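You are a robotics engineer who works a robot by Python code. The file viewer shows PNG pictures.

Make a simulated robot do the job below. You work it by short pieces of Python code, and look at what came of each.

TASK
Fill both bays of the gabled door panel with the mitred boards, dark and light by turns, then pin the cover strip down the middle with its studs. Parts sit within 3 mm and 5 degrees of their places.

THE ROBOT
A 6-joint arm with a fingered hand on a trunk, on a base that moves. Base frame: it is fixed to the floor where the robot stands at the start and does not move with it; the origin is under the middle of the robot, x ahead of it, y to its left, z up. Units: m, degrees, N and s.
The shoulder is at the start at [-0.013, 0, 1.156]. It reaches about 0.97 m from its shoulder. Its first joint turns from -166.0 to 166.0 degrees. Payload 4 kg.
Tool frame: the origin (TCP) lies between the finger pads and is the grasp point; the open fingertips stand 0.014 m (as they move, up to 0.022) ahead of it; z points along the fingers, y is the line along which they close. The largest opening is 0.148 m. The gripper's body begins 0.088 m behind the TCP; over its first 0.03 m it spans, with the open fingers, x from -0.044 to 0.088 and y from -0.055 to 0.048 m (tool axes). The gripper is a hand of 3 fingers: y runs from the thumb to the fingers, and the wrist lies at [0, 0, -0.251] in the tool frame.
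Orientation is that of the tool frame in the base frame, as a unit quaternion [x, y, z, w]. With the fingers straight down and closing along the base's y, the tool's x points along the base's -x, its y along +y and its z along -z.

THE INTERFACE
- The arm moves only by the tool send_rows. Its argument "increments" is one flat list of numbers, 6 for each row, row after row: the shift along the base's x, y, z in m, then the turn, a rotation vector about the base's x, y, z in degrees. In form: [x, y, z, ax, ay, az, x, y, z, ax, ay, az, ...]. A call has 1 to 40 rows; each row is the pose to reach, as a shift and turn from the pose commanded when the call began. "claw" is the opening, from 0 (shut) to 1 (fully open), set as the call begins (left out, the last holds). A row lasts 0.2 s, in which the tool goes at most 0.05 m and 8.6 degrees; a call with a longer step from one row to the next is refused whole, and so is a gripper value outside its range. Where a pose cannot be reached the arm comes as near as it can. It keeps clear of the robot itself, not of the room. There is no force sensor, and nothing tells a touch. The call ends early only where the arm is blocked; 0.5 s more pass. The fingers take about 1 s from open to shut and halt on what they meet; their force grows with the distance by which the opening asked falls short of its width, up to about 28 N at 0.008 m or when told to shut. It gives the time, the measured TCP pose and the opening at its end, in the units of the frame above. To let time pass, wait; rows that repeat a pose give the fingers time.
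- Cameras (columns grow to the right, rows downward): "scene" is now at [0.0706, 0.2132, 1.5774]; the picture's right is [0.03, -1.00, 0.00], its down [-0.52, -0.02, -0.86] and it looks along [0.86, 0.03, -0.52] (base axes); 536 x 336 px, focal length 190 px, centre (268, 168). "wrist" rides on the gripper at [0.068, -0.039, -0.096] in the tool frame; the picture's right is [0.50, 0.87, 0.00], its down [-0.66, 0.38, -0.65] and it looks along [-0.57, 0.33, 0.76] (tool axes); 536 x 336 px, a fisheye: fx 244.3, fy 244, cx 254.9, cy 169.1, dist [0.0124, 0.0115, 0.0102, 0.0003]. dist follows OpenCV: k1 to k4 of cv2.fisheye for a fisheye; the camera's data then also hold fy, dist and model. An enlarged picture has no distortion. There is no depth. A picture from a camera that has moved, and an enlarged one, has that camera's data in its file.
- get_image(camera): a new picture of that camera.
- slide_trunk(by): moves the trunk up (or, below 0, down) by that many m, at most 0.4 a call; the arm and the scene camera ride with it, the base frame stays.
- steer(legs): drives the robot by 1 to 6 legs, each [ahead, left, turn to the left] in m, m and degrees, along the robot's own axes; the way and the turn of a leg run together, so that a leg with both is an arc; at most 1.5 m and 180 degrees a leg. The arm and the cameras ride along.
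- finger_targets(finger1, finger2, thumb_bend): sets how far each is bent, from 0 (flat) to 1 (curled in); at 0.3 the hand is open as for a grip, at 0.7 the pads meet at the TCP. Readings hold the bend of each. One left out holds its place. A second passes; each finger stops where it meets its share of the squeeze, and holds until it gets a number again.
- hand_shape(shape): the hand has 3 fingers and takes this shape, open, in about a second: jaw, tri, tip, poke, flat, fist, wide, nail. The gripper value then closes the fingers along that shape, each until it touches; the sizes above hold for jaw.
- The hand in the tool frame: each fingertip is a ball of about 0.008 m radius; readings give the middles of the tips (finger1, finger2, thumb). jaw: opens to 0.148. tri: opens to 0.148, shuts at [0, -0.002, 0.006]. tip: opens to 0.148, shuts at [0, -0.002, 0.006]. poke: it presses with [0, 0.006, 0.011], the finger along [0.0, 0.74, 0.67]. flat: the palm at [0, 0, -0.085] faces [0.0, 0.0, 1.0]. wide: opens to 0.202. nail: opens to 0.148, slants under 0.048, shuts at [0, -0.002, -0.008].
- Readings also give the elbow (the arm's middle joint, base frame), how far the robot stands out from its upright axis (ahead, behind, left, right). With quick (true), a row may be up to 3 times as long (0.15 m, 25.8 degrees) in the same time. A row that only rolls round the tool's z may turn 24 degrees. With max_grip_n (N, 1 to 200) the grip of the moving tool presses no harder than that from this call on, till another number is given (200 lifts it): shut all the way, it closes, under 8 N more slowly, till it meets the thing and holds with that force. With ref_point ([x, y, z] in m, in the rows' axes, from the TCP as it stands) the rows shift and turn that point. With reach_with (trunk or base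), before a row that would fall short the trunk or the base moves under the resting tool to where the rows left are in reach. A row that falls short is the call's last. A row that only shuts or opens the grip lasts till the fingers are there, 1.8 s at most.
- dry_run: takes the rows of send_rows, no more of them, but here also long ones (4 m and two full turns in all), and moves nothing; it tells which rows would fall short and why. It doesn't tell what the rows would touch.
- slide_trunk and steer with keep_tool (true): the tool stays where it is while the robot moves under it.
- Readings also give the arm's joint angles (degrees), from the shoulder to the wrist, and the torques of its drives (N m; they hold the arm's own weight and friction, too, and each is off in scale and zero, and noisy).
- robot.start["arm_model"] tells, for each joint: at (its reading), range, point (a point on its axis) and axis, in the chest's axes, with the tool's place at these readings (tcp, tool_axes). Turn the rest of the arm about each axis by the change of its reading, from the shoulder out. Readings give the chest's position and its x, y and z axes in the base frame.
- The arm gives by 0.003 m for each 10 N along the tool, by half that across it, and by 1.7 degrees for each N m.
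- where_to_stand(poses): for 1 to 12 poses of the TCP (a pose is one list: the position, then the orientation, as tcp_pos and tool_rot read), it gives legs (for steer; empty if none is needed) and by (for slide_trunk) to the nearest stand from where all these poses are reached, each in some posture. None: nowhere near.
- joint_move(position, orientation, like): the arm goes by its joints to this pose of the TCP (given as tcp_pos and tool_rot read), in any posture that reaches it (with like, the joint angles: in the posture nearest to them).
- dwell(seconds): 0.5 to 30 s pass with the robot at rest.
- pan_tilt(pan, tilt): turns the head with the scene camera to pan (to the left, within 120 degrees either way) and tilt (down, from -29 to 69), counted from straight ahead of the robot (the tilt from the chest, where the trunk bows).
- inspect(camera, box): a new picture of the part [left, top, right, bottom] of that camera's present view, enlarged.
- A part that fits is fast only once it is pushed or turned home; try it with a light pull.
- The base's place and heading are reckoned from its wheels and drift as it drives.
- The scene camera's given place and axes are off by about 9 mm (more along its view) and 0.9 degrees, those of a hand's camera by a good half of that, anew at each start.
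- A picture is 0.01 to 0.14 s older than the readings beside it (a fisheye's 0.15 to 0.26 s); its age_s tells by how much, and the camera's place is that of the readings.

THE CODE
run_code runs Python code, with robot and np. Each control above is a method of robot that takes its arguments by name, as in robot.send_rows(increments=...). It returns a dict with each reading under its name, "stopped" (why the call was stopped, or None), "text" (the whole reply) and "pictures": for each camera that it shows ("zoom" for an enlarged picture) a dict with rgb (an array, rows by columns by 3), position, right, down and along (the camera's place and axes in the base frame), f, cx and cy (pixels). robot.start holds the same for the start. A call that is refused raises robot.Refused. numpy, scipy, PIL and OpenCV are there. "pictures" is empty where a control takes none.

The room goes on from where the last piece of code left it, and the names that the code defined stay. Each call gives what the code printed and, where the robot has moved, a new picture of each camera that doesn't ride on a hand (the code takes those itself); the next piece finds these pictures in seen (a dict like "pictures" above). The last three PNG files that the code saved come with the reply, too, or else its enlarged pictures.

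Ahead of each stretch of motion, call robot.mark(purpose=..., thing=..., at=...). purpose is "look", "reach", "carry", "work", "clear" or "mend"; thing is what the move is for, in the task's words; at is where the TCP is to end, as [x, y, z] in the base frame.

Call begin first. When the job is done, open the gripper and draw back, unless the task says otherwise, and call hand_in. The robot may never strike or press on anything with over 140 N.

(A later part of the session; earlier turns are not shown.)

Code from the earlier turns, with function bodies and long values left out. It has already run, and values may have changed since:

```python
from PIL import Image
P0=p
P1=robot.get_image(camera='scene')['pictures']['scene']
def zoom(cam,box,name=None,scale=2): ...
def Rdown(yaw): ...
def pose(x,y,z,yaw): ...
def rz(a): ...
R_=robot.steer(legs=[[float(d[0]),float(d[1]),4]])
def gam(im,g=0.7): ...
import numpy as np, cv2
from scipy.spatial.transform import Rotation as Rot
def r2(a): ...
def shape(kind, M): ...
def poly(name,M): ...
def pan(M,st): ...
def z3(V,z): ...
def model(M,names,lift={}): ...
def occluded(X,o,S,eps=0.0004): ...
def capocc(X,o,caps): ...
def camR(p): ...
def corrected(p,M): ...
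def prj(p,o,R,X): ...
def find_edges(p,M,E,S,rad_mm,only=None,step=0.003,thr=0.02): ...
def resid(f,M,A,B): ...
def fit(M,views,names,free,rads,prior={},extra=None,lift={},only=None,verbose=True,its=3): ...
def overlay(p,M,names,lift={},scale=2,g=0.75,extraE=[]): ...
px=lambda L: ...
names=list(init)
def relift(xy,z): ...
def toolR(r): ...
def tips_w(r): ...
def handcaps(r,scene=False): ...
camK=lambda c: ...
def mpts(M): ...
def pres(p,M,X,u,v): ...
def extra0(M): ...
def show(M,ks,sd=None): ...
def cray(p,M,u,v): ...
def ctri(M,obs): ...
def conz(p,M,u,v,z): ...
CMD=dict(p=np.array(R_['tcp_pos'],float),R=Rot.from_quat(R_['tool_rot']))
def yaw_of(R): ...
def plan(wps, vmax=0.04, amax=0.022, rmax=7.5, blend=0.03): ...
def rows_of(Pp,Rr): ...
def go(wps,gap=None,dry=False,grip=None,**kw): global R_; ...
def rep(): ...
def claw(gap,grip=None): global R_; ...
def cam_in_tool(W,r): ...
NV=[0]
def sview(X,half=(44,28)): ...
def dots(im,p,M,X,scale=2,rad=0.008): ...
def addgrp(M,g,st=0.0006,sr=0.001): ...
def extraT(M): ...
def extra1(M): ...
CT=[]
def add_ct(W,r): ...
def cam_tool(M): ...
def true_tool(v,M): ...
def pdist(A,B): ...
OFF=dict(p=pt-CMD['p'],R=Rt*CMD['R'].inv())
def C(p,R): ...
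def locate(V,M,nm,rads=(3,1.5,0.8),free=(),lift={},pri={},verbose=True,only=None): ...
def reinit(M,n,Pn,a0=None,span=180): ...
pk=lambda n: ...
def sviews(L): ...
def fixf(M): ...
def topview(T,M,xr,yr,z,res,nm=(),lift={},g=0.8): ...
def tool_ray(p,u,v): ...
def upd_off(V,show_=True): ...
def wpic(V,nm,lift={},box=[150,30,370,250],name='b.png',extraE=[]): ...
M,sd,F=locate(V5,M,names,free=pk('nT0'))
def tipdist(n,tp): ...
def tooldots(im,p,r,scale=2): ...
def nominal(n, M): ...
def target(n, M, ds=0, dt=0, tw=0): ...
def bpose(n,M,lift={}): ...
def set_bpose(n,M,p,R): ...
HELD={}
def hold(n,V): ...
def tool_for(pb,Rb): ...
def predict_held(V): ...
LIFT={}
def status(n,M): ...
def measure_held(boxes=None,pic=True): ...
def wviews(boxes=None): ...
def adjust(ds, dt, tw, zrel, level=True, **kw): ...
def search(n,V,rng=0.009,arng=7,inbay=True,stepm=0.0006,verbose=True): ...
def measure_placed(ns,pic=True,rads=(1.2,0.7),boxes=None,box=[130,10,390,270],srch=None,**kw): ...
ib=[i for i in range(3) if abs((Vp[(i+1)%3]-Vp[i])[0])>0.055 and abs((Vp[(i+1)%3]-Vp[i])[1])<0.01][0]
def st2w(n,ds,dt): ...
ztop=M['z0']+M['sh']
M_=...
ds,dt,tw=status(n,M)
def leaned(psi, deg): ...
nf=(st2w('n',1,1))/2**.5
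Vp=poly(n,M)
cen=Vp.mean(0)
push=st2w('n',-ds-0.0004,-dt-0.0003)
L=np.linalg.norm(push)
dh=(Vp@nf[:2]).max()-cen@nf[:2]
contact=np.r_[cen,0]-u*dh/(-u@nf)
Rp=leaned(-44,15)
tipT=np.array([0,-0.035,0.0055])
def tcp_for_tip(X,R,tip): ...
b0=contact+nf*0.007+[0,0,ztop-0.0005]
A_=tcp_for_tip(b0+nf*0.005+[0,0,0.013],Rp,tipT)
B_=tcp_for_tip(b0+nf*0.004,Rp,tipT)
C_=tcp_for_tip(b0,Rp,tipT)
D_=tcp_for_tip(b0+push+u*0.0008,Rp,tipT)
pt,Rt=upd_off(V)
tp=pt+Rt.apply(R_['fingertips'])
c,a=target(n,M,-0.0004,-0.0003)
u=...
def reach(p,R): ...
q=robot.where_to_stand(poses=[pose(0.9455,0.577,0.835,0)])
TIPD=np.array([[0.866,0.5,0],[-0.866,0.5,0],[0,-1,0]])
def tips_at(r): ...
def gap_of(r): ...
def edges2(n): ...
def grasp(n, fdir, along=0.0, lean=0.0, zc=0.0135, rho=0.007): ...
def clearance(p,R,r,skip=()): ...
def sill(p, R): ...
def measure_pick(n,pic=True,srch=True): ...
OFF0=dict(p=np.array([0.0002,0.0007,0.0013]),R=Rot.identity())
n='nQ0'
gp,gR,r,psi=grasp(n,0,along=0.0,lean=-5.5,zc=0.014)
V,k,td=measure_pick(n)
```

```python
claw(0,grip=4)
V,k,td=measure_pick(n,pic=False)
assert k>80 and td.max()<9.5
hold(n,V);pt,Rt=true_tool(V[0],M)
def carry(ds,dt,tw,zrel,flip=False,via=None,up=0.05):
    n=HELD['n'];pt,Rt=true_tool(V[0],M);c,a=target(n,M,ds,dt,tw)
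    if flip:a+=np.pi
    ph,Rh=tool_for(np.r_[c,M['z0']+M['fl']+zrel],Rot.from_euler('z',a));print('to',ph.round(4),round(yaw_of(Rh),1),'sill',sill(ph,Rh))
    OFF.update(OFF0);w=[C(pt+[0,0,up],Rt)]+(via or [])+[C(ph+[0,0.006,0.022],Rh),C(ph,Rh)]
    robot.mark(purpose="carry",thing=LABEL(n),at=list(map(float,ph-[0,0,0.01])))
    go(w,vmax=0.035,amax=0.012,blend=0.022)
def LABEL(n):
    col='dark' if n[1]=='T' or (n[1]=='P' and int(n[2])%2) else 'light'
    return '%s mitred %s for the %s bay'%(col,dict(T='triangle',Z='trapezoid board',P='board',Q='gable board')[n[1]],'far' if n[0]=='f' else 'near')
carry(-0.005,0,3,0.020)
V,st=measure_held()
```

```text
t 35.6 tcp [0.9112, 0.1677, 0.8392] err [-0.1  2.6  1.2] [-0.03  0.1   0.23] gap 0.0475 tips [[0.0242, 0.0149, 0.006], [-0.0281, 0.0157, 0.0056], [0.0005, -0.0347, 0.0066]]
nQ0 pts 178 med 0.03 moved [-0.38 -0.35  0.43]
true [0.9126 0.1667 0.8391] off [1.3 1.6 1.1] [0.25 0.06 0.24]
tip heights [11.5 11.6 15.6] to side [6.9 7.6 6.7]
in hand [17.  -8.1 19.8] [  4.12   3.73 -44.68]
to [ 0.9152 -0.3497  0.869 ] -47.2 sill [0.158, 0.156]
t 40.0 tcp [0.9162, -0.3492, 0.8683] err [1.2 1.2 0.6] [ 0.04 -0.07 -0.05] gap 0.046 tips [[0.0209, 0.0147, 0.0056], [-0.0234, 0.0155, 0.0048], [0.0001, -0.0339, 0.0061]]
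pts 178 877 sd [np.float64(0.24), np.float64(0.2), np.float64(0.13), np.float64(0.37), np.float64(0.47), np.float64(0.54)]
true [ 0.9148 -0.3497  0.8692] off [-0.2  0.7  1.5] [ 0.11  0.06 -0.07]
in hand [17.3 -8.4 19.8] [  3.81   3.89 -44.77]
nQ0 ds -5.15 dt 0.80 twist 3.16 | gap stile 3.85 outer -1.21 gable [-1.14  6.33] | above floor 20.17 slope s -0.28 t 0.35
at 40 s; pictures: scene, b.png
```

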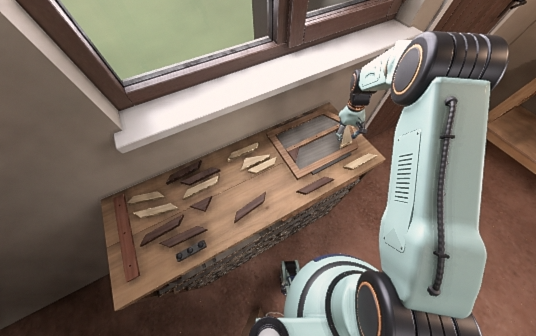

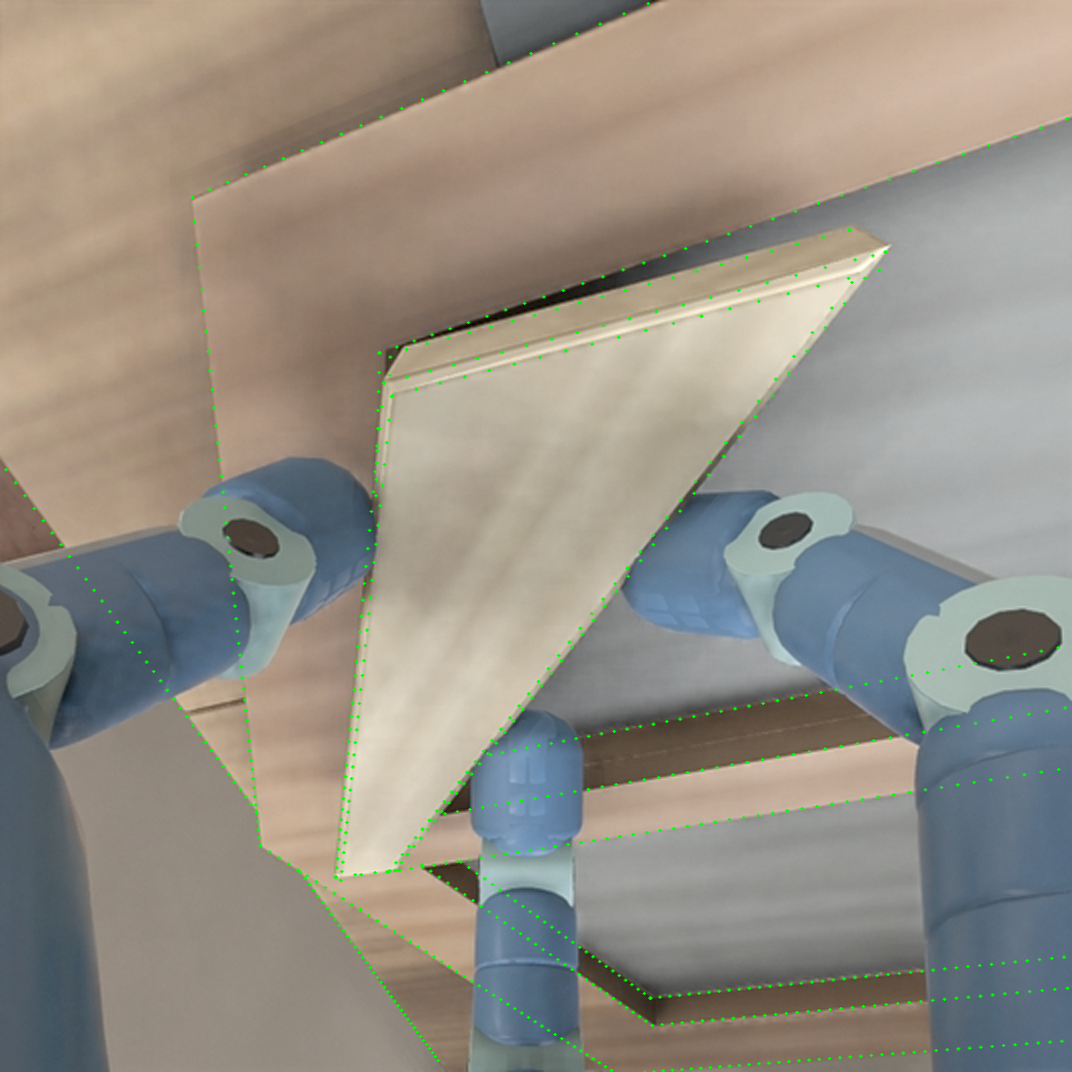

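```python
def tips_st(V,n):
    pt,Rt=true_tool(V[0],M);tp=pt+Rt.apply(R_['fingertips']);q=(tp[:,:2]-[M['px'],M['py']])@r2(M['pa']);sg=1 if n[0]=='f' else -1
    print('tips s',(q[:,0]*1e3).round(1),'t',((q[:,1]*sg-M['a'])*1e3).round(1),'over floor',((tp[:,2]-M['z0']-M['fl'])*1e3).round(1))
tips_st(V,n)
def tryst(n,ds,dt,tw):
    N=dict(M);c,a=target(n,N,ds,dt,tw);N.update({n+'.x':c[0],n+'.y':c[1],n+'.a':a});status(n,N)
tryst(n,-0.008,-0.0016,3)
adjust(-0.008,-0.0016,3,0.0048)
V,st=measure_held();tips_st(V,n)
```

```text
tips s [230.  262.4 277.7] t [57.3 27.2 79.6] over floor [32.1 32.6 36.2]
nQ0 ds -8.00 dt -1.60 twist 3.00 | gap stile 1.31 outer 1.22 gable [2.73 9.89] | above floor 20.17 slope s -0.28 t 0.35
move [  2.25   3.04 -15.22] [-0.28 -0.36  0.17]
t 41.4 tcp [0.9172, -0.3456, 0.8526] err [-0.1  1.7  0.1] [ 0.13 -0.14 -0.3 ] gap 0.046 tips [[0.0209, 0.0147, 0.0056], [-0.0234, 0.0155, 0.0048], [0.0001, -0.0339, 0.0061]]
pts 226 904 sd [np.float64(0.19), np.float64(0.22), np.float64(0.13), np.float64(0.34), np.float64(0.43), np.float64(0.53)]
true [ 0.9168 -0.346   0.8541] off [-0.5  1.3  1.6] [ 0.09 -0.08 -0.26]
in hand [17.6 -8.8 19.1] [  3.55   3.4  -44.84]
nQ0 ds -8.67 dt -0.90 twist 3.23 | gap stile 2.22 outer 0.47 gable [ 2.67 10.26] | above floor 5.57 slope s 0.51 t 0.15
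tips s [226.4 258.9 274.2] t [55.3 25.1 77.6] over floor [16.8 17.7 21. ]
at 41 s; pictures: scene, b.png
```

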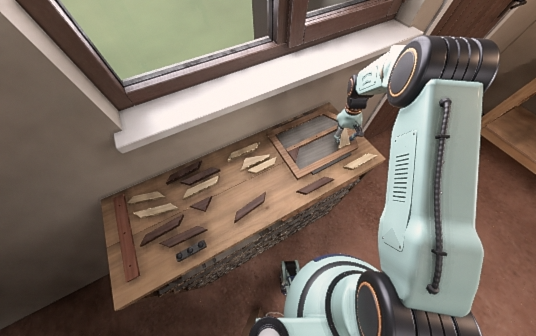

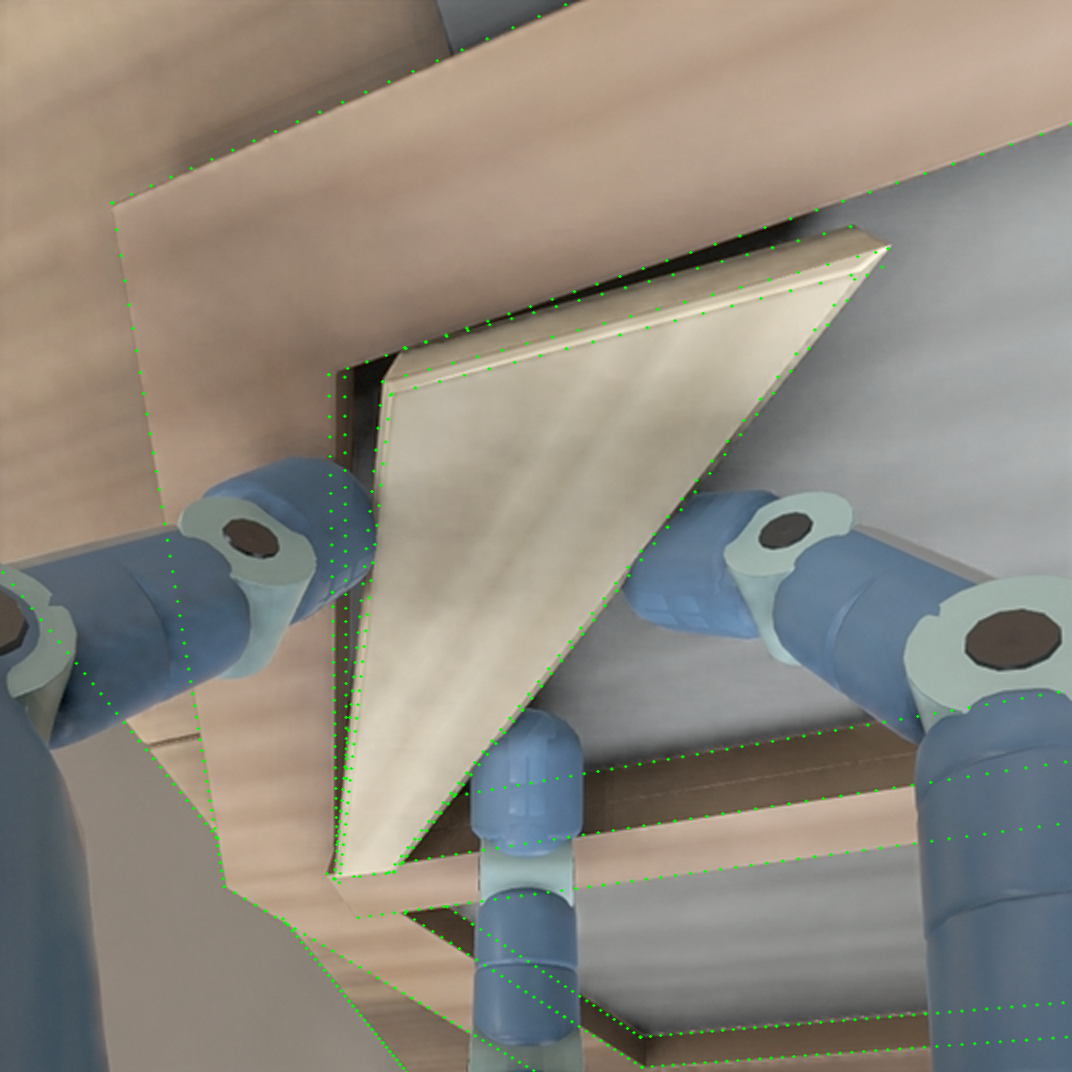

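```python
robot.mark(purpose="work",thing=LABEL(n),at=list(map(float,CMD['p'])))
claw(gap_of(0.0375))
V=measure_placed([n],rng=0.005,arng=4);tips_st(V,n)
```

```text
t 42.4 tcp [0.9171, -0.3455, 0.8529] err [-0.2  1.8  0.4] [ 0.03 -0.08 -0.19] gap 0.0599 tips [[0.0328, 0.0188, 0.006], [-0.0329, 0.0191, 0.0056], [0.0007, -0.0371, 0.0064]]
search nQ0 score 0.98 [-0.2 -0.2  0. ]
pts 206 med 0.15 nQ0 ds -8.54 dt -1.05 twist 3.08 | gap stile 1.93 outer 0.66 gable [ 2.85 10.16] | above floor -0.00 slope s 0.00 t -0.00
true [ 0.9166 -0.346   0.8535] off [-0.6  1.4  1.1] [ 0.1  -0.1  -0.26]
tips s [214.8 263.6 275.8] t [60.3 16.3 80.5] over floor [15.5 16.1 20.4]
at 42 s; pictures: scene, b.png
```

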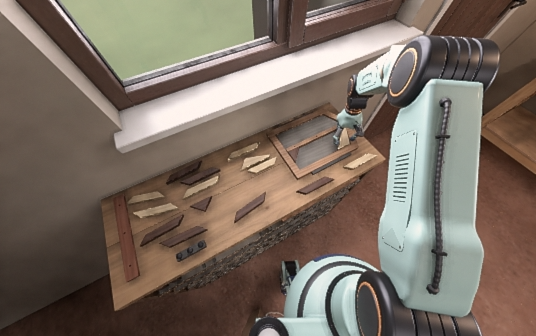

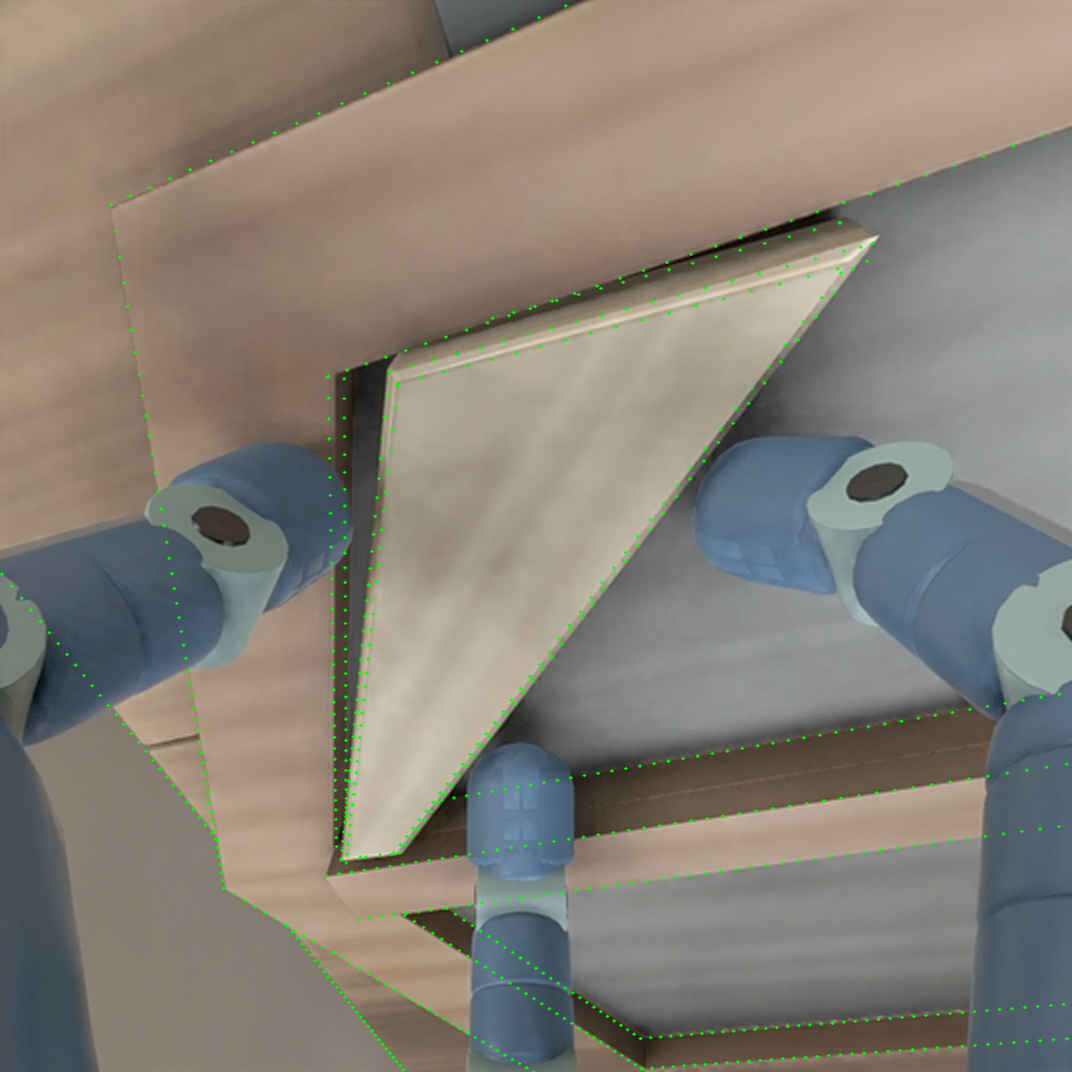

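```python
def push_pose(n,ds,side,tips,R,tc=None,rho=0.008,zc=None,p0=None,tw=0):
    # pose that has the given tips (tool frame) against the long side of the part at its place+ds; side=+1: tips on the gable side
    N=dict(M);c,a=target(n,N,ds,0,tw);N.update({n+'.x':c[0],n+'.y':c[1],n+'.a':a});Vp=poly(n,N)
    nrm=side*st2w(n,1,1)/2**.5;Rw=r2(np.radians(tw)*(1 if n[0]=='f' else -1));nrm=np.r_[Rw@nrm[:2],0];al=st2w(n,-1,1)/2**.5;al=np.r_[Rw@al[:2],0]
    e=np.roll(Vp,-1,0)-Vp;Nn=np.c_[e[:,1],-e[:,0]]/np.linalg.norm(e,axis=1)[:,None];i=np.argmax(Nn@nrm[:2]);h=Vp[i]@nrm[:2]
    m=R.apply(np.atleast_2d(tips)).mean(0);X=np.array(p0)+m
    X=X+nrm*(h+rho-X@nrm)
    if tc is not None:
        t=(X[:2]-[M['px'],M['py']])@st2w(n,0,1)[:2]-M['a'];X=X+al*(tc-t)/(al@st2w(n,0,1))
    if zc is not None:X[2]=M['z0']+M['fl']+zc
    return X-m
pt,Rt=true_tool(V[0],M);ft=np.array(R_['fingertips'])
Rp=Rot.from_euler('z',np.degrees(M['pa'])+45-yaw_of(Rt),degrees=True)*Rt;print(yaw_of(Rt),yaw_of(Rp))
pe=push_pose(n,0.0007,-1,ft[:2],Rp,tc=0.043,p0=pt);print((pe-pt)*1e3)
robot.mark(purpose="work",thing=LABEL(n)+', pushed up to the gable',at=list(map(float,pe)))
go([C(pt+(pe-pt)*0.35+st2w(n,-0.0008,0.0025),Rt),C(pe,Rp)],vmax=0.003,amax=0.002,blend=0.003)
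c,a=target(n,M);M[n+'.x'],M[n+'.y']=c;M[n+'.a']=a
V=measure_placed([n],rng=0.003,arng=2);tips_st(V,n);pt,Rt=true_tool(V[0],M);print(tipdist(n,pt+Rt.apply(R_['fingertips'])))
```

```text
-47.30112032134642 -43.99616115161953
[-3.79746863 -9.80371752  0.        ]
t 43.9 tcp [0.9119, -0.3561, 0.8539] err [-1.6  1.   1.4] [ 0.04 -0.19 -0.25] gap 0.0598 tips [[0.0323, 0.0197, 0.006], [-0.0329, 0.0199, 0.0059], [0.0007, -0.0371, 0.0064]]
search nQ0 score 0.84 [ 0.6  0.6 -0.5]
pts 197 med 0.1 nQ0 ds -0.57 dt -0.47 twist 0.63 | gap stile 0.38 outer 0.64 gable [-0.72  2.1 ] | above floor -0.00 slope s 0.00 t -0.00
true [ 0.9125 -0.356   0.8534] off [-1.   1.2  0.9] [ 0.24 -0.15 -0.3 ]
tips s [225.  270.9 287.3] t [65.7 19.4 83.4] over floor [15.3 15.6 20.2]
[ 7.   7.9 12.9]
at 44 s; pictures: scene, b.png
```

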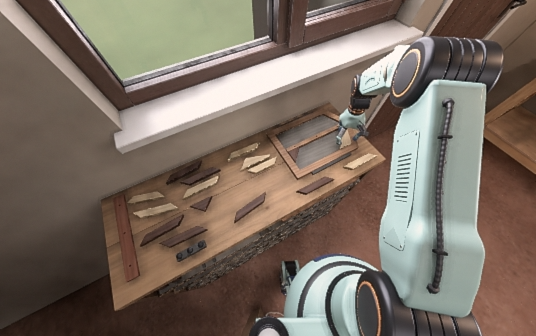

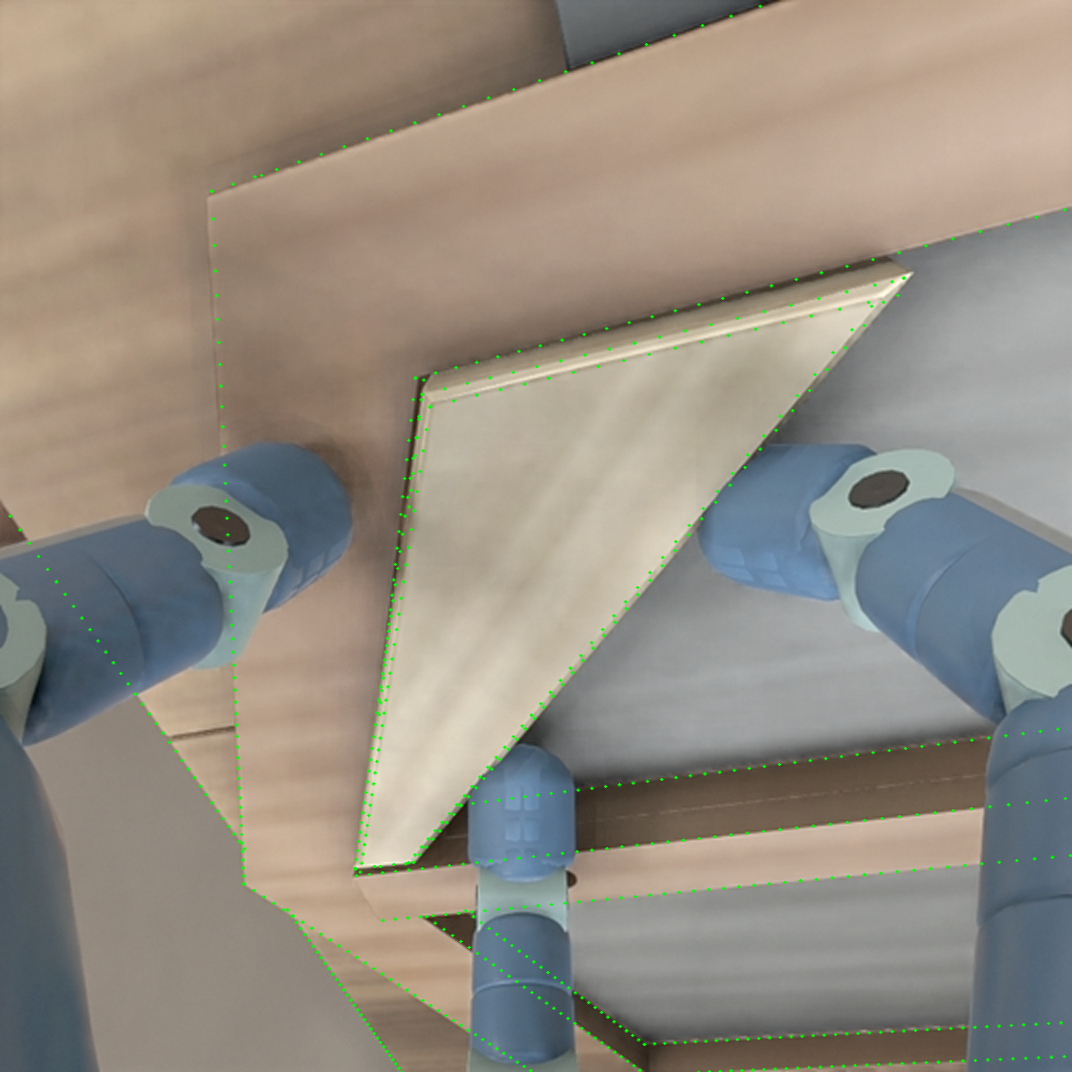

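```python
Za=zoom('wrist',[195,195,255,255]);Zb=zoom('wrist',[205,80,275,140])
for z in(Za,Zb):z.update(cam='wrist',grp=V[0]['grp'],caps=handcaps(R_),step=0.0015,nmax=150,wt=2.5)
Image.fromarray(np.hstack([overlay(Za,M,names,LIFT,scale=1),overlay(Zb,M,names,LIFT,scale=1)])).resize((1608,804),Image.BICUBIC).save('a.png')
Image.fromarray(np.hstack([gam(Za['rgb']),gam(Zb['rgb'])])).resize((1608,804),Image.BICUBIC).save('b.png')
```

```text
at 44 s; pictures: a.png, b.png
```

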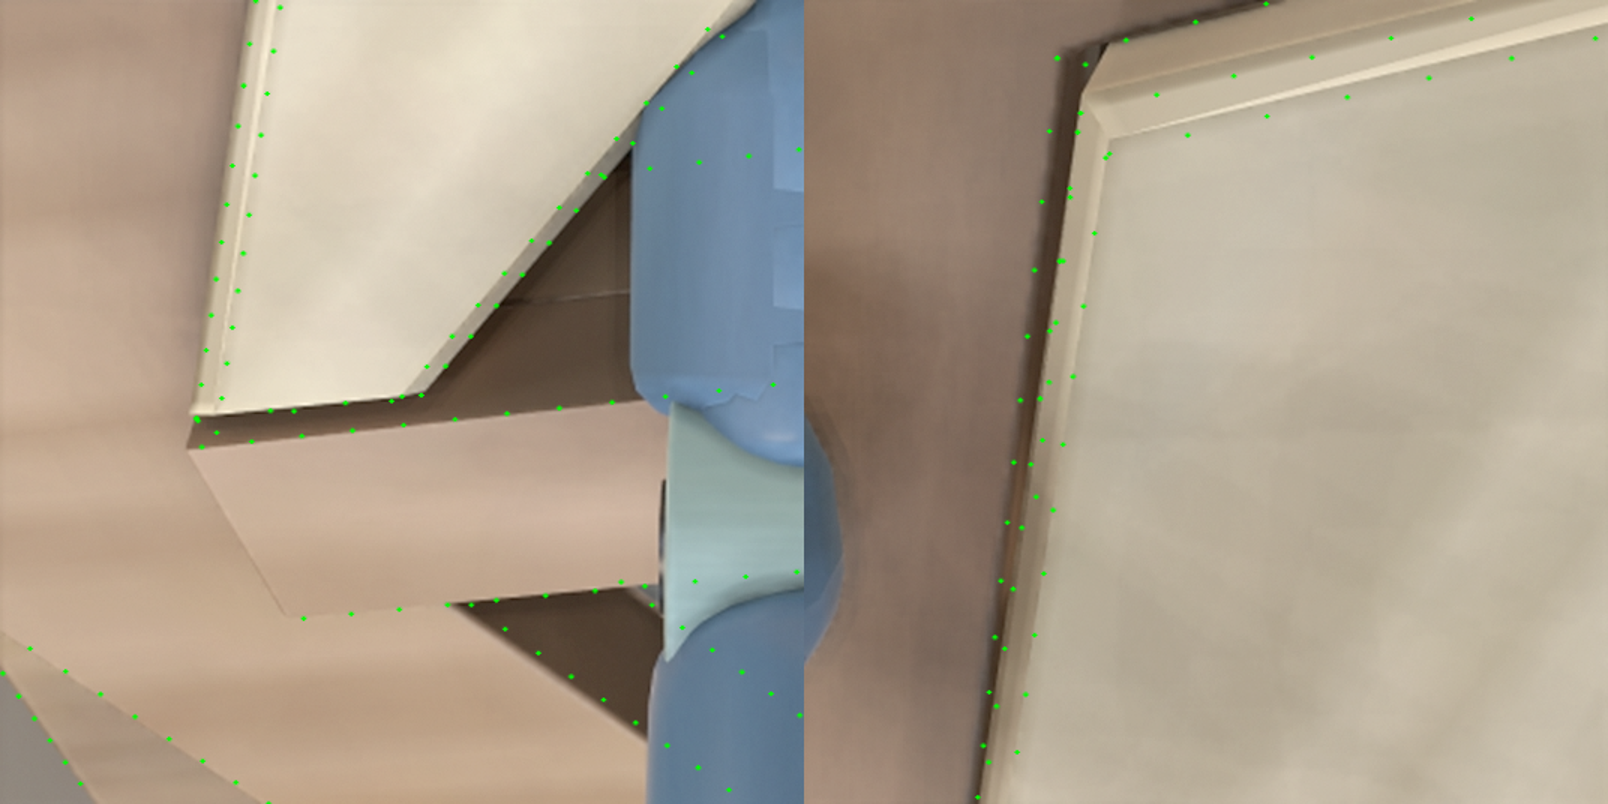

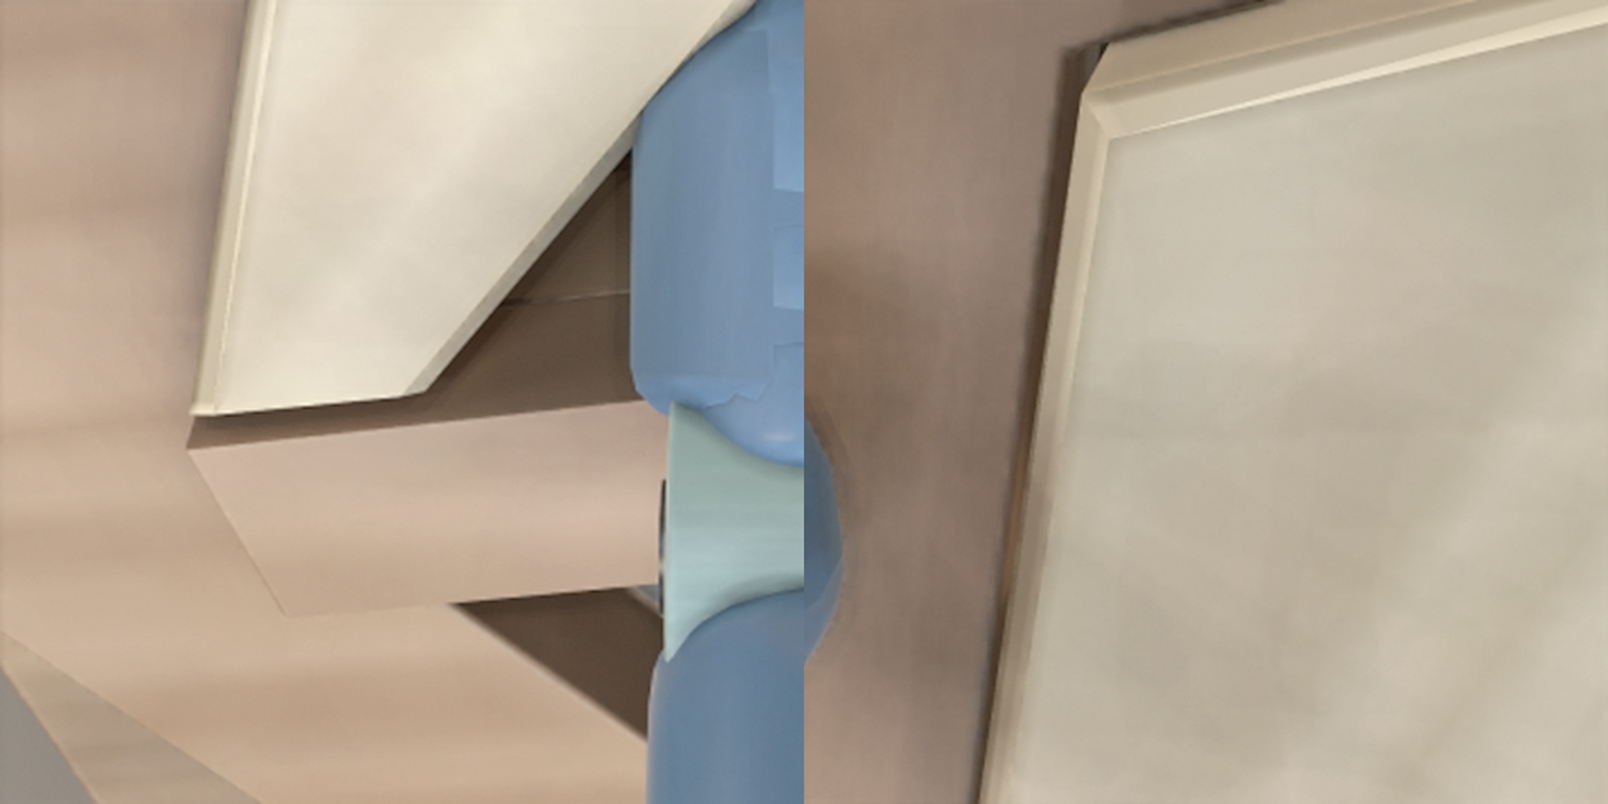

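```python
ARCH=[]
def archive(V,free): ARCH.append(dict(V=V,M=dict(M),lift=dict(LIFT),free=list(free)))
dimK=['fl','fh','sh','l1','l2','W','a','qi','qo','w','tb','fw']
M_,sd,F=locate(V+[Za,Zb],M,names,rads=(0.9,0.6),free=pk(n)+dimK,lift=LIFT,pri={k:(M[k],0.0004) for k in dimK});status(n,M_)
archive(V+[Za,Zb],pk(n))
pt,Rt=true_tool(V[0],M);ft=np.array(R_['fingertips']);f2=pt+Rt.apply(ft[1])
Rp=Rot.from_euler('z',1.0,degrees=True)*Rt;pe=f2+st2w(n,0.0005,0.0001)-Rp.apply(ft[1])
go([C(pe,Rp)],vmax=0.003,amax=0.002)
V=measure_placed([n],rng=0.0012,arng=1);tips_st(V,n);pt,Rt=true_tool(V[0],M);print(tipdist(n,pt+Rt.apply(R_['fingertips'])))
Za=zoom('wrist',[195,195,255,255]);Zb=zoom('wrist',[205,80,275,140])
for z in(Za,Zb):z.update(cam='wrist',grp=V[0]['grp'],caps=handcaps(R_),step=0.0015,nmax=150,wt=2.5)
archive(V+[Za,Zb],pk(n))
Image.fromarray(np.hstack([overlay(Za,M,names,LIFT,scale=1),overlay(Zb,M,names,LIFT,scale=1)])).resize((1608,804),Image.BICUBIC).save('a.png')
```

```text
w20 n 1004 med 0.066
{'w20.t0': (0.08, 0.34), 'w20.t1': (0.83, 0.3), 'w20.t2': (-0.27, 0.3), 'w20.r0': (0.08, 0.04), 'w20.r1': (0.06, 0.05), 'w20.r2': (-0.06, 0.04), 'nQ0.x': (896.86, 0.4), 'nQ0.y': (-348.18, 0.35), 'nQ0.a': (-89.79, 0.1), 'fl': (9.8, 0.22), 'fh': (19.22, 0.21), 'sh': (27.2, 0.2), 'l1': (269.24, 0.24), 'l2': (315.04, 0.22), 'W': (94.98, 0.25), 'a': (8.11, 0.1), 'qi': (13.8, 0.23), 'qo': (61.21, 0.23), 'w': (94.29, 0.31), 'tb': (15.78, 0.32), 'fw': (27.92, 0.13)}
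nQ0 ds -0.66 dt -0.47 twist 0.79 | gap stile 0.54 outer 0.61 gable [-0.7   2.02] | above floor -0.00 slope s 0.00 t -0.00
t 44.7 tcp [0.9142, -0.3571, 0.8531] err [1.  1.2 0.6] [ 0.01 -0.   -0.13] gap 0.0599 tips [[0.0331, 0.0198, 0.0059], [-0.0323, 0.0193, 0.0066], [0.0007, -0.0371, 0.0064]]
search nQ0 score 0.83 [-0.6 -0.6  1. ]
pts 200 med 0.1 nQ0 ds 0.15 dt -0.23 twist -0.11 | gap stile -0.02 outer 0.47 gable [-0.29  1.16] | above floor -0.00 slope s 0.00 t -0.00
true [ 0.9131 -0.3569  0.8532] off [-0.1  1.4  0.7] [-0.06  0.06  0.03]
tips s [225.5 271.1 288.9] t [66.4 19.6 82.2] over floor [15.1 14.6 20.2]
[ 6.9  7.7 13.1]
at 45 s; pictures: scene, b.png, a.png
```

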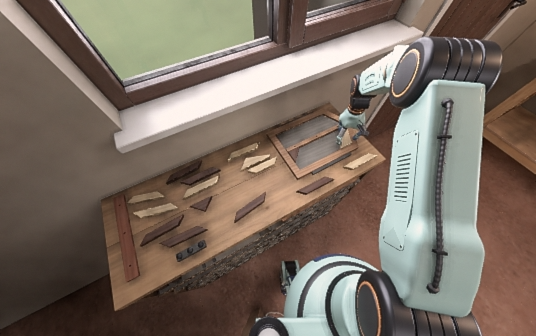

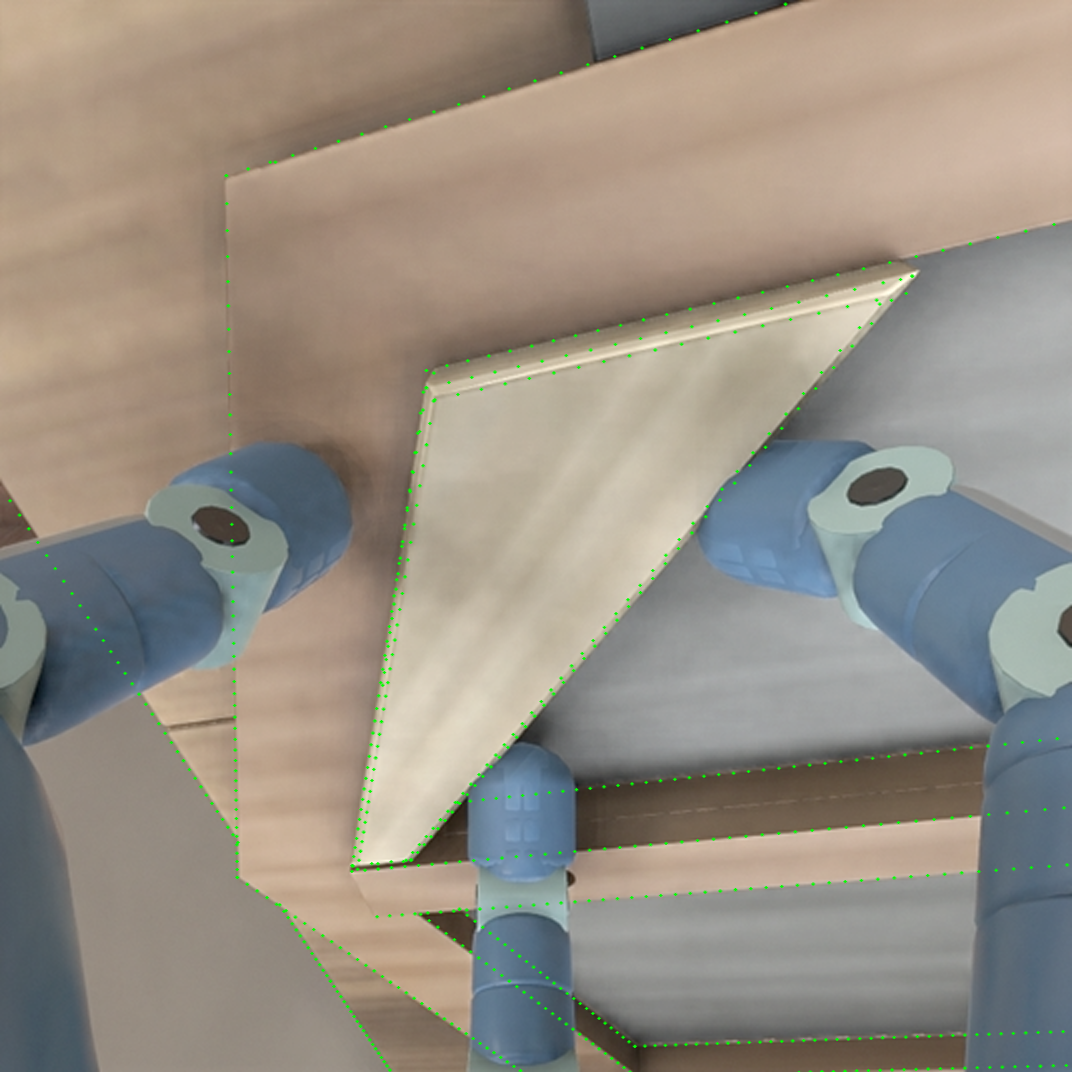

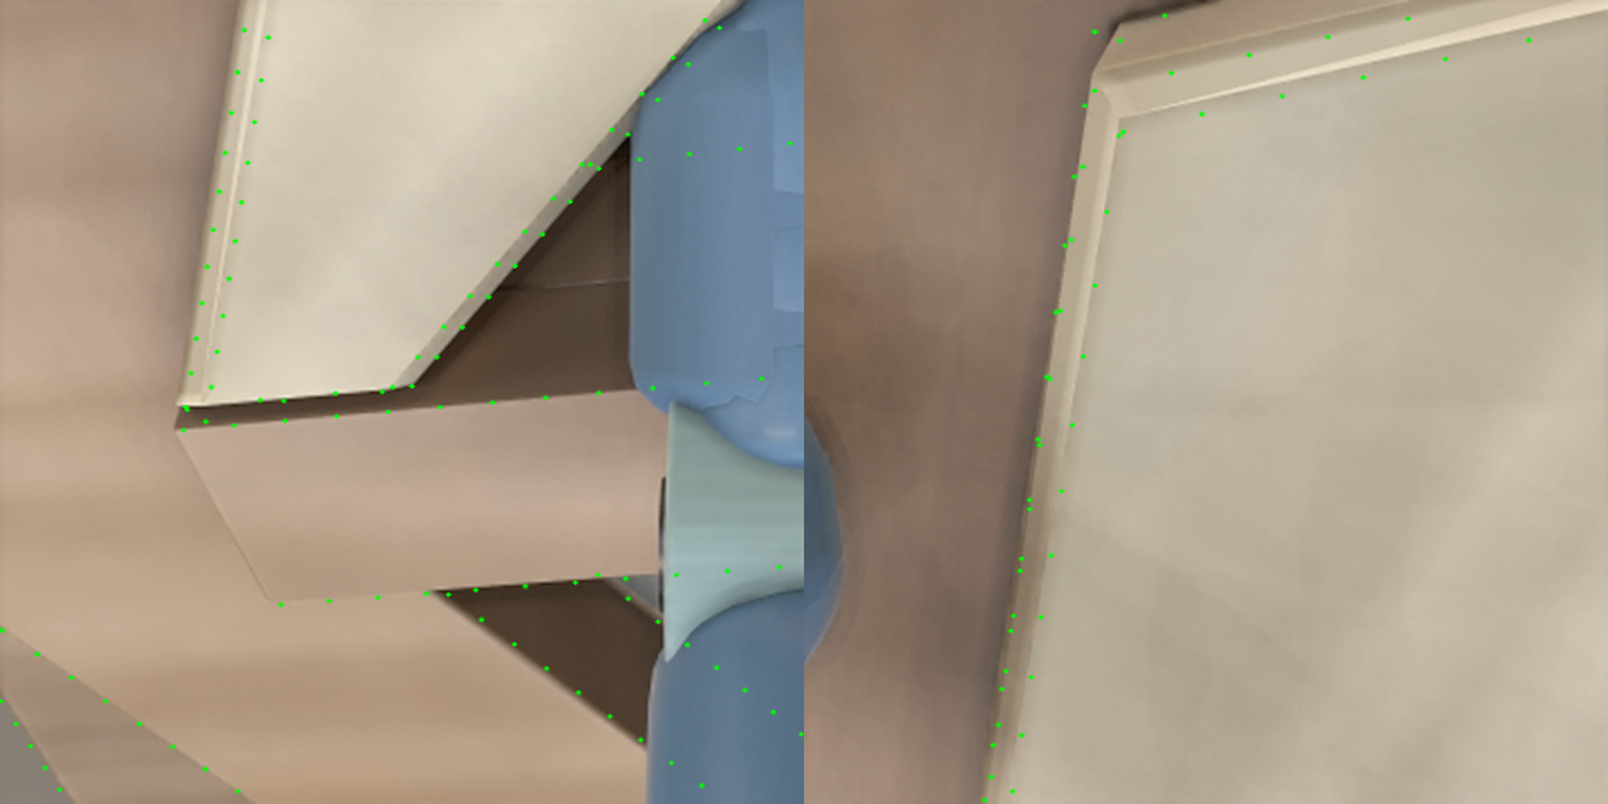

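```python
def leave(back):
    # way out of the bay after a push: a little back, then up
    pt,Rt=true_tool(V[0],M);return [C(pt+back*0.002+[0,0,0.004],Rt),C(pt+back*0.003+[0,0,0.04],Rt)]
def reach_pick(n,pre,fdir=0,along=0,lean=-5.5,zc=0.0145,op=0.008,shift=(0,0),stop=0.,via=()):
    global gp,gR,gr_
    gp,gR,gr_,psi=grasp(n,fdir,along=along,lean=lean,zc=zc);gp=gp+np.r_[shift,0];print(gp.round(4),round(gr_,4),round(psi,1),clearance(gp,gR,gr_+op),'sill',sill(gp,gR))
    robot.mark(purpose="reach",thing=LABEL(n),at=list(map(float,gp)))
    OFF.update(OFF0)
    go(list(pre)+list(via)+[C(gp+[0,0,0.05],gR),C(gp+[0,0,stop],gR)],gap=gap_of(gr_+op),vmax=0.035,amax=0.012,blend=0.022)
n='nP5'
reach_pick(n,leave(st2w('n',-1,-1)/2**.5))
V,k,td=measure_pick(n);archive(V,pk(n))
```

```text
[ 0.7924 -0.1169  0.8399] 0.0276 -90.0 ([('nP5', [11.0, 11.0, 15.0])], array([12.1, 12.1, 17.3])) sill [0.271, 0.268]
t 47.8 tcp [0.7901, -0.1177, 0.8388] err [-2.1 -0.1  0.2] [0.01 0.17 0.23] gap 0.0551 tips [[0.031, 0.018, 0.0054], [-0.0312, 0.0181, 0.0057], [-0.0004, -0.0371, 0.0062]]
nP5 pts 249 med 0.07 moved [-0.05  0.07  0.11]
true [ 0.7919 -0.1176  0.8412] off [-0.4 -0.1  2.5] [-0.01  0.14  0.12]
tip heights [13.7 13.4 18.3] to side [10.7 10.8 17. ]
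at 48 s; pictures: scene, b.png
```

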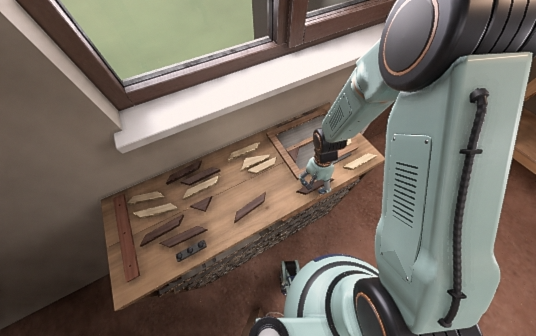

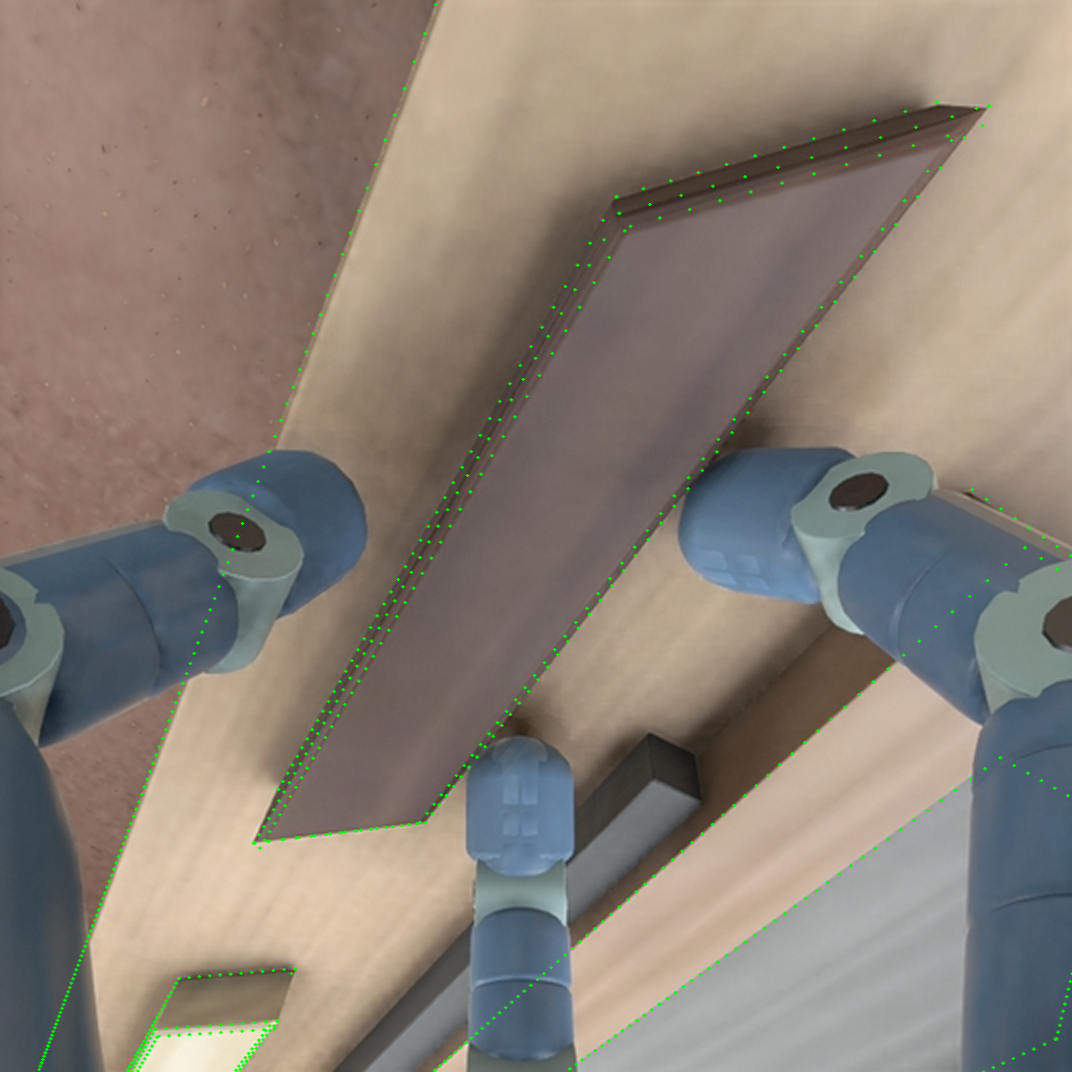

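```python
show(M,camK(V[0]['grp']))
q=dict(V[0]);q['grp']=None;print(true_tool(q,M)[0].round(4),R_['tcp_pos'],CMD['p'].round(4))
print((np.array(CT)[:,:3]*1e3).std(0).round(2),(np.array(CT)[:,:3]*1e3).mean(0).round(2),np.degrees(np.array(CT)[:,3:]).std(0).round(3),len(CT))
print([ (g,np.round([M[g+'.t%d'%i]*1e3 for i in range(3)],1).tolist()) for g in ['w%d'%i for i in range(NV[0]+1)] if g+'.t0' in M])
```

```text
{'w22.t0': (-0.1,), 'w22.t1': (0.78,), 'w22.t2': (2.17,), 'w22.r0': (0.01,), 'w22.r1': (-0.02,), 'w22.r2': (-0.08,)}
[ 0.792  -0.1184  0.839 ] [0.7901, -0.1177, 0.8388] [ 0.7922 -0.1176  0.8386]
[1.16 0.87 0.47] [ 66.78 -38.85 -97.47] [0.058 0.101 0.071] 19
[('w0', [-0.8, -0.2, 0.2]), ('w1', [0.2, -0.9, 0.4]), ('w2', [-0.2, -0.6, 0.3]), ('w3', [-0.1, -0.5, 0.3]), ('w5', [0.9, 0.4, -0.7]), ('w6', [1.1, -0.0, -0.8]), ('w7', [1.3, 0.8, -0.1]), ('w8', [-0.1, 0.4, -0.2]), ('w9', [-0.3, 0.2, -0.7]), ('w10', [-0.3, 0.2, -0.7]), ('w11', [-0.1, 1.0, -0.2]), ('w12', [-0.6, 1.0, 0.8]), ('w13', [-0.4, 1.0, 0.6]), ('w14', [-1.1, -0.4, -0.0]), ('w15', [1.9, 0.7, -0.5]), ('w16', [1.8, 0.6, 0.0]), ('w17', [0.7, -0.7, 1.5]), ('w18', [-0.3, 0.1, 0.5]), ('w19', [-0.5, -0.0, -0.3]), ('w20', [-0.1, 1.0, -0.1]), ('w21', [-0.4, -0.0, 0.2]), ('w22', [-0.1, 0.8, 2.2])]
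at 48 s; pictures: none, as the robot has not moved
```

```python
def close_on(n,dz=0,grip=4):
    global V
    if dz: go([(CMD['p']+[0,0,dz],CMD['R'])],gap=0,grip=grip,vmax=0.001,amax=0.0005)
    else: claw(0,grip=grip)
    V,k,td=measure_pick(n,pic=False);archive(V,pk(n))
    if td.max()>9.5:
        print('not closed yet');claw(0);V,k,td=measure_pick(n,pic=False)
    assert k>60 and td.max()<9.5
    hold(n,V)
close_on(n,dz=-0.001)
tryst(n,-0.0065,0,3)
carry(-0.0065,0,3,0.020)
V,st=measure_held();tips_st(V,n);archive(V,pk(n)+[n+'.z',n+'.gx',n+'.gy'])
```

```text
t 49.5 tcp [0.7924, -0.1161, 0.8396] err [0.2 1.5 2. ] [0.01 0.17 0.23] gap 0.0324 tips [[0.02, 0.0114, 0.0062], [-0.0163, 0.0107, 0.0075], [0.0006, -0.0299, 0.007]]
nP5 pts 198 med 0.04 moved [-2.56  0.12  0.26]
true [ 0.7921 -0.1159  0.8387] off [-0.2  1.7  1.1] [-0.04  0.14  0.21]
tip heights [11.1  9.9 14.4] to side [6.9 5.9 7.2]
in hand [-0.7 -7.8 19.3] [  3.98   4.01 -44.69]
nP5 ds -6.50 dt 0.00 twist 3.00 | gap stile 1.85 outer 1.85 | above floor -9.87 slope s 0.00 t -0.00 | to nQ0 (in,out) [1.13 8.36]
to [ 0.9273 -0.3147  0.8686] -47.2 sill [0.146, 0.144]
t 52.4 tcp [0.9278, -0.3142, 0.8676] err [0.7 1.2 0.3] [-0.14 -0.11 -0.05] gap 0.0313 tips [[0.0152, 0.0114, 0.0053], [-0.0103, 0.0102, 0.0049], [-0.0002, -0.0295, 0.0058]]
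pts 174 1102 sd [np.float64(0.23), np.float64(0.25), np.float64(0.15), np.float64(0.37), np.float64(0.58), np.float64(0.5)]
true [ 0.9276 -0.3152  0.8679] off [0.5 0.2 0.6] [-0.   -0.07 -0.09]
in hand [-0.8 -8.6 19. ] [  4.81   3.01 -44.84]
nP5 ds -5.40 dt 0.20 twist 3.16 | gap stile 2.13 outer 1.73 | above floor 19.58 slope s 1.05 t -0.86 | to nQ0 (in,out) [-0.01  7.59]
tips s [202.2 222.  240.8] t [42.6 26.5 62.7] over floor [31.3 31.8 34.8]
at 52 s; pictures: scene, b.png
```

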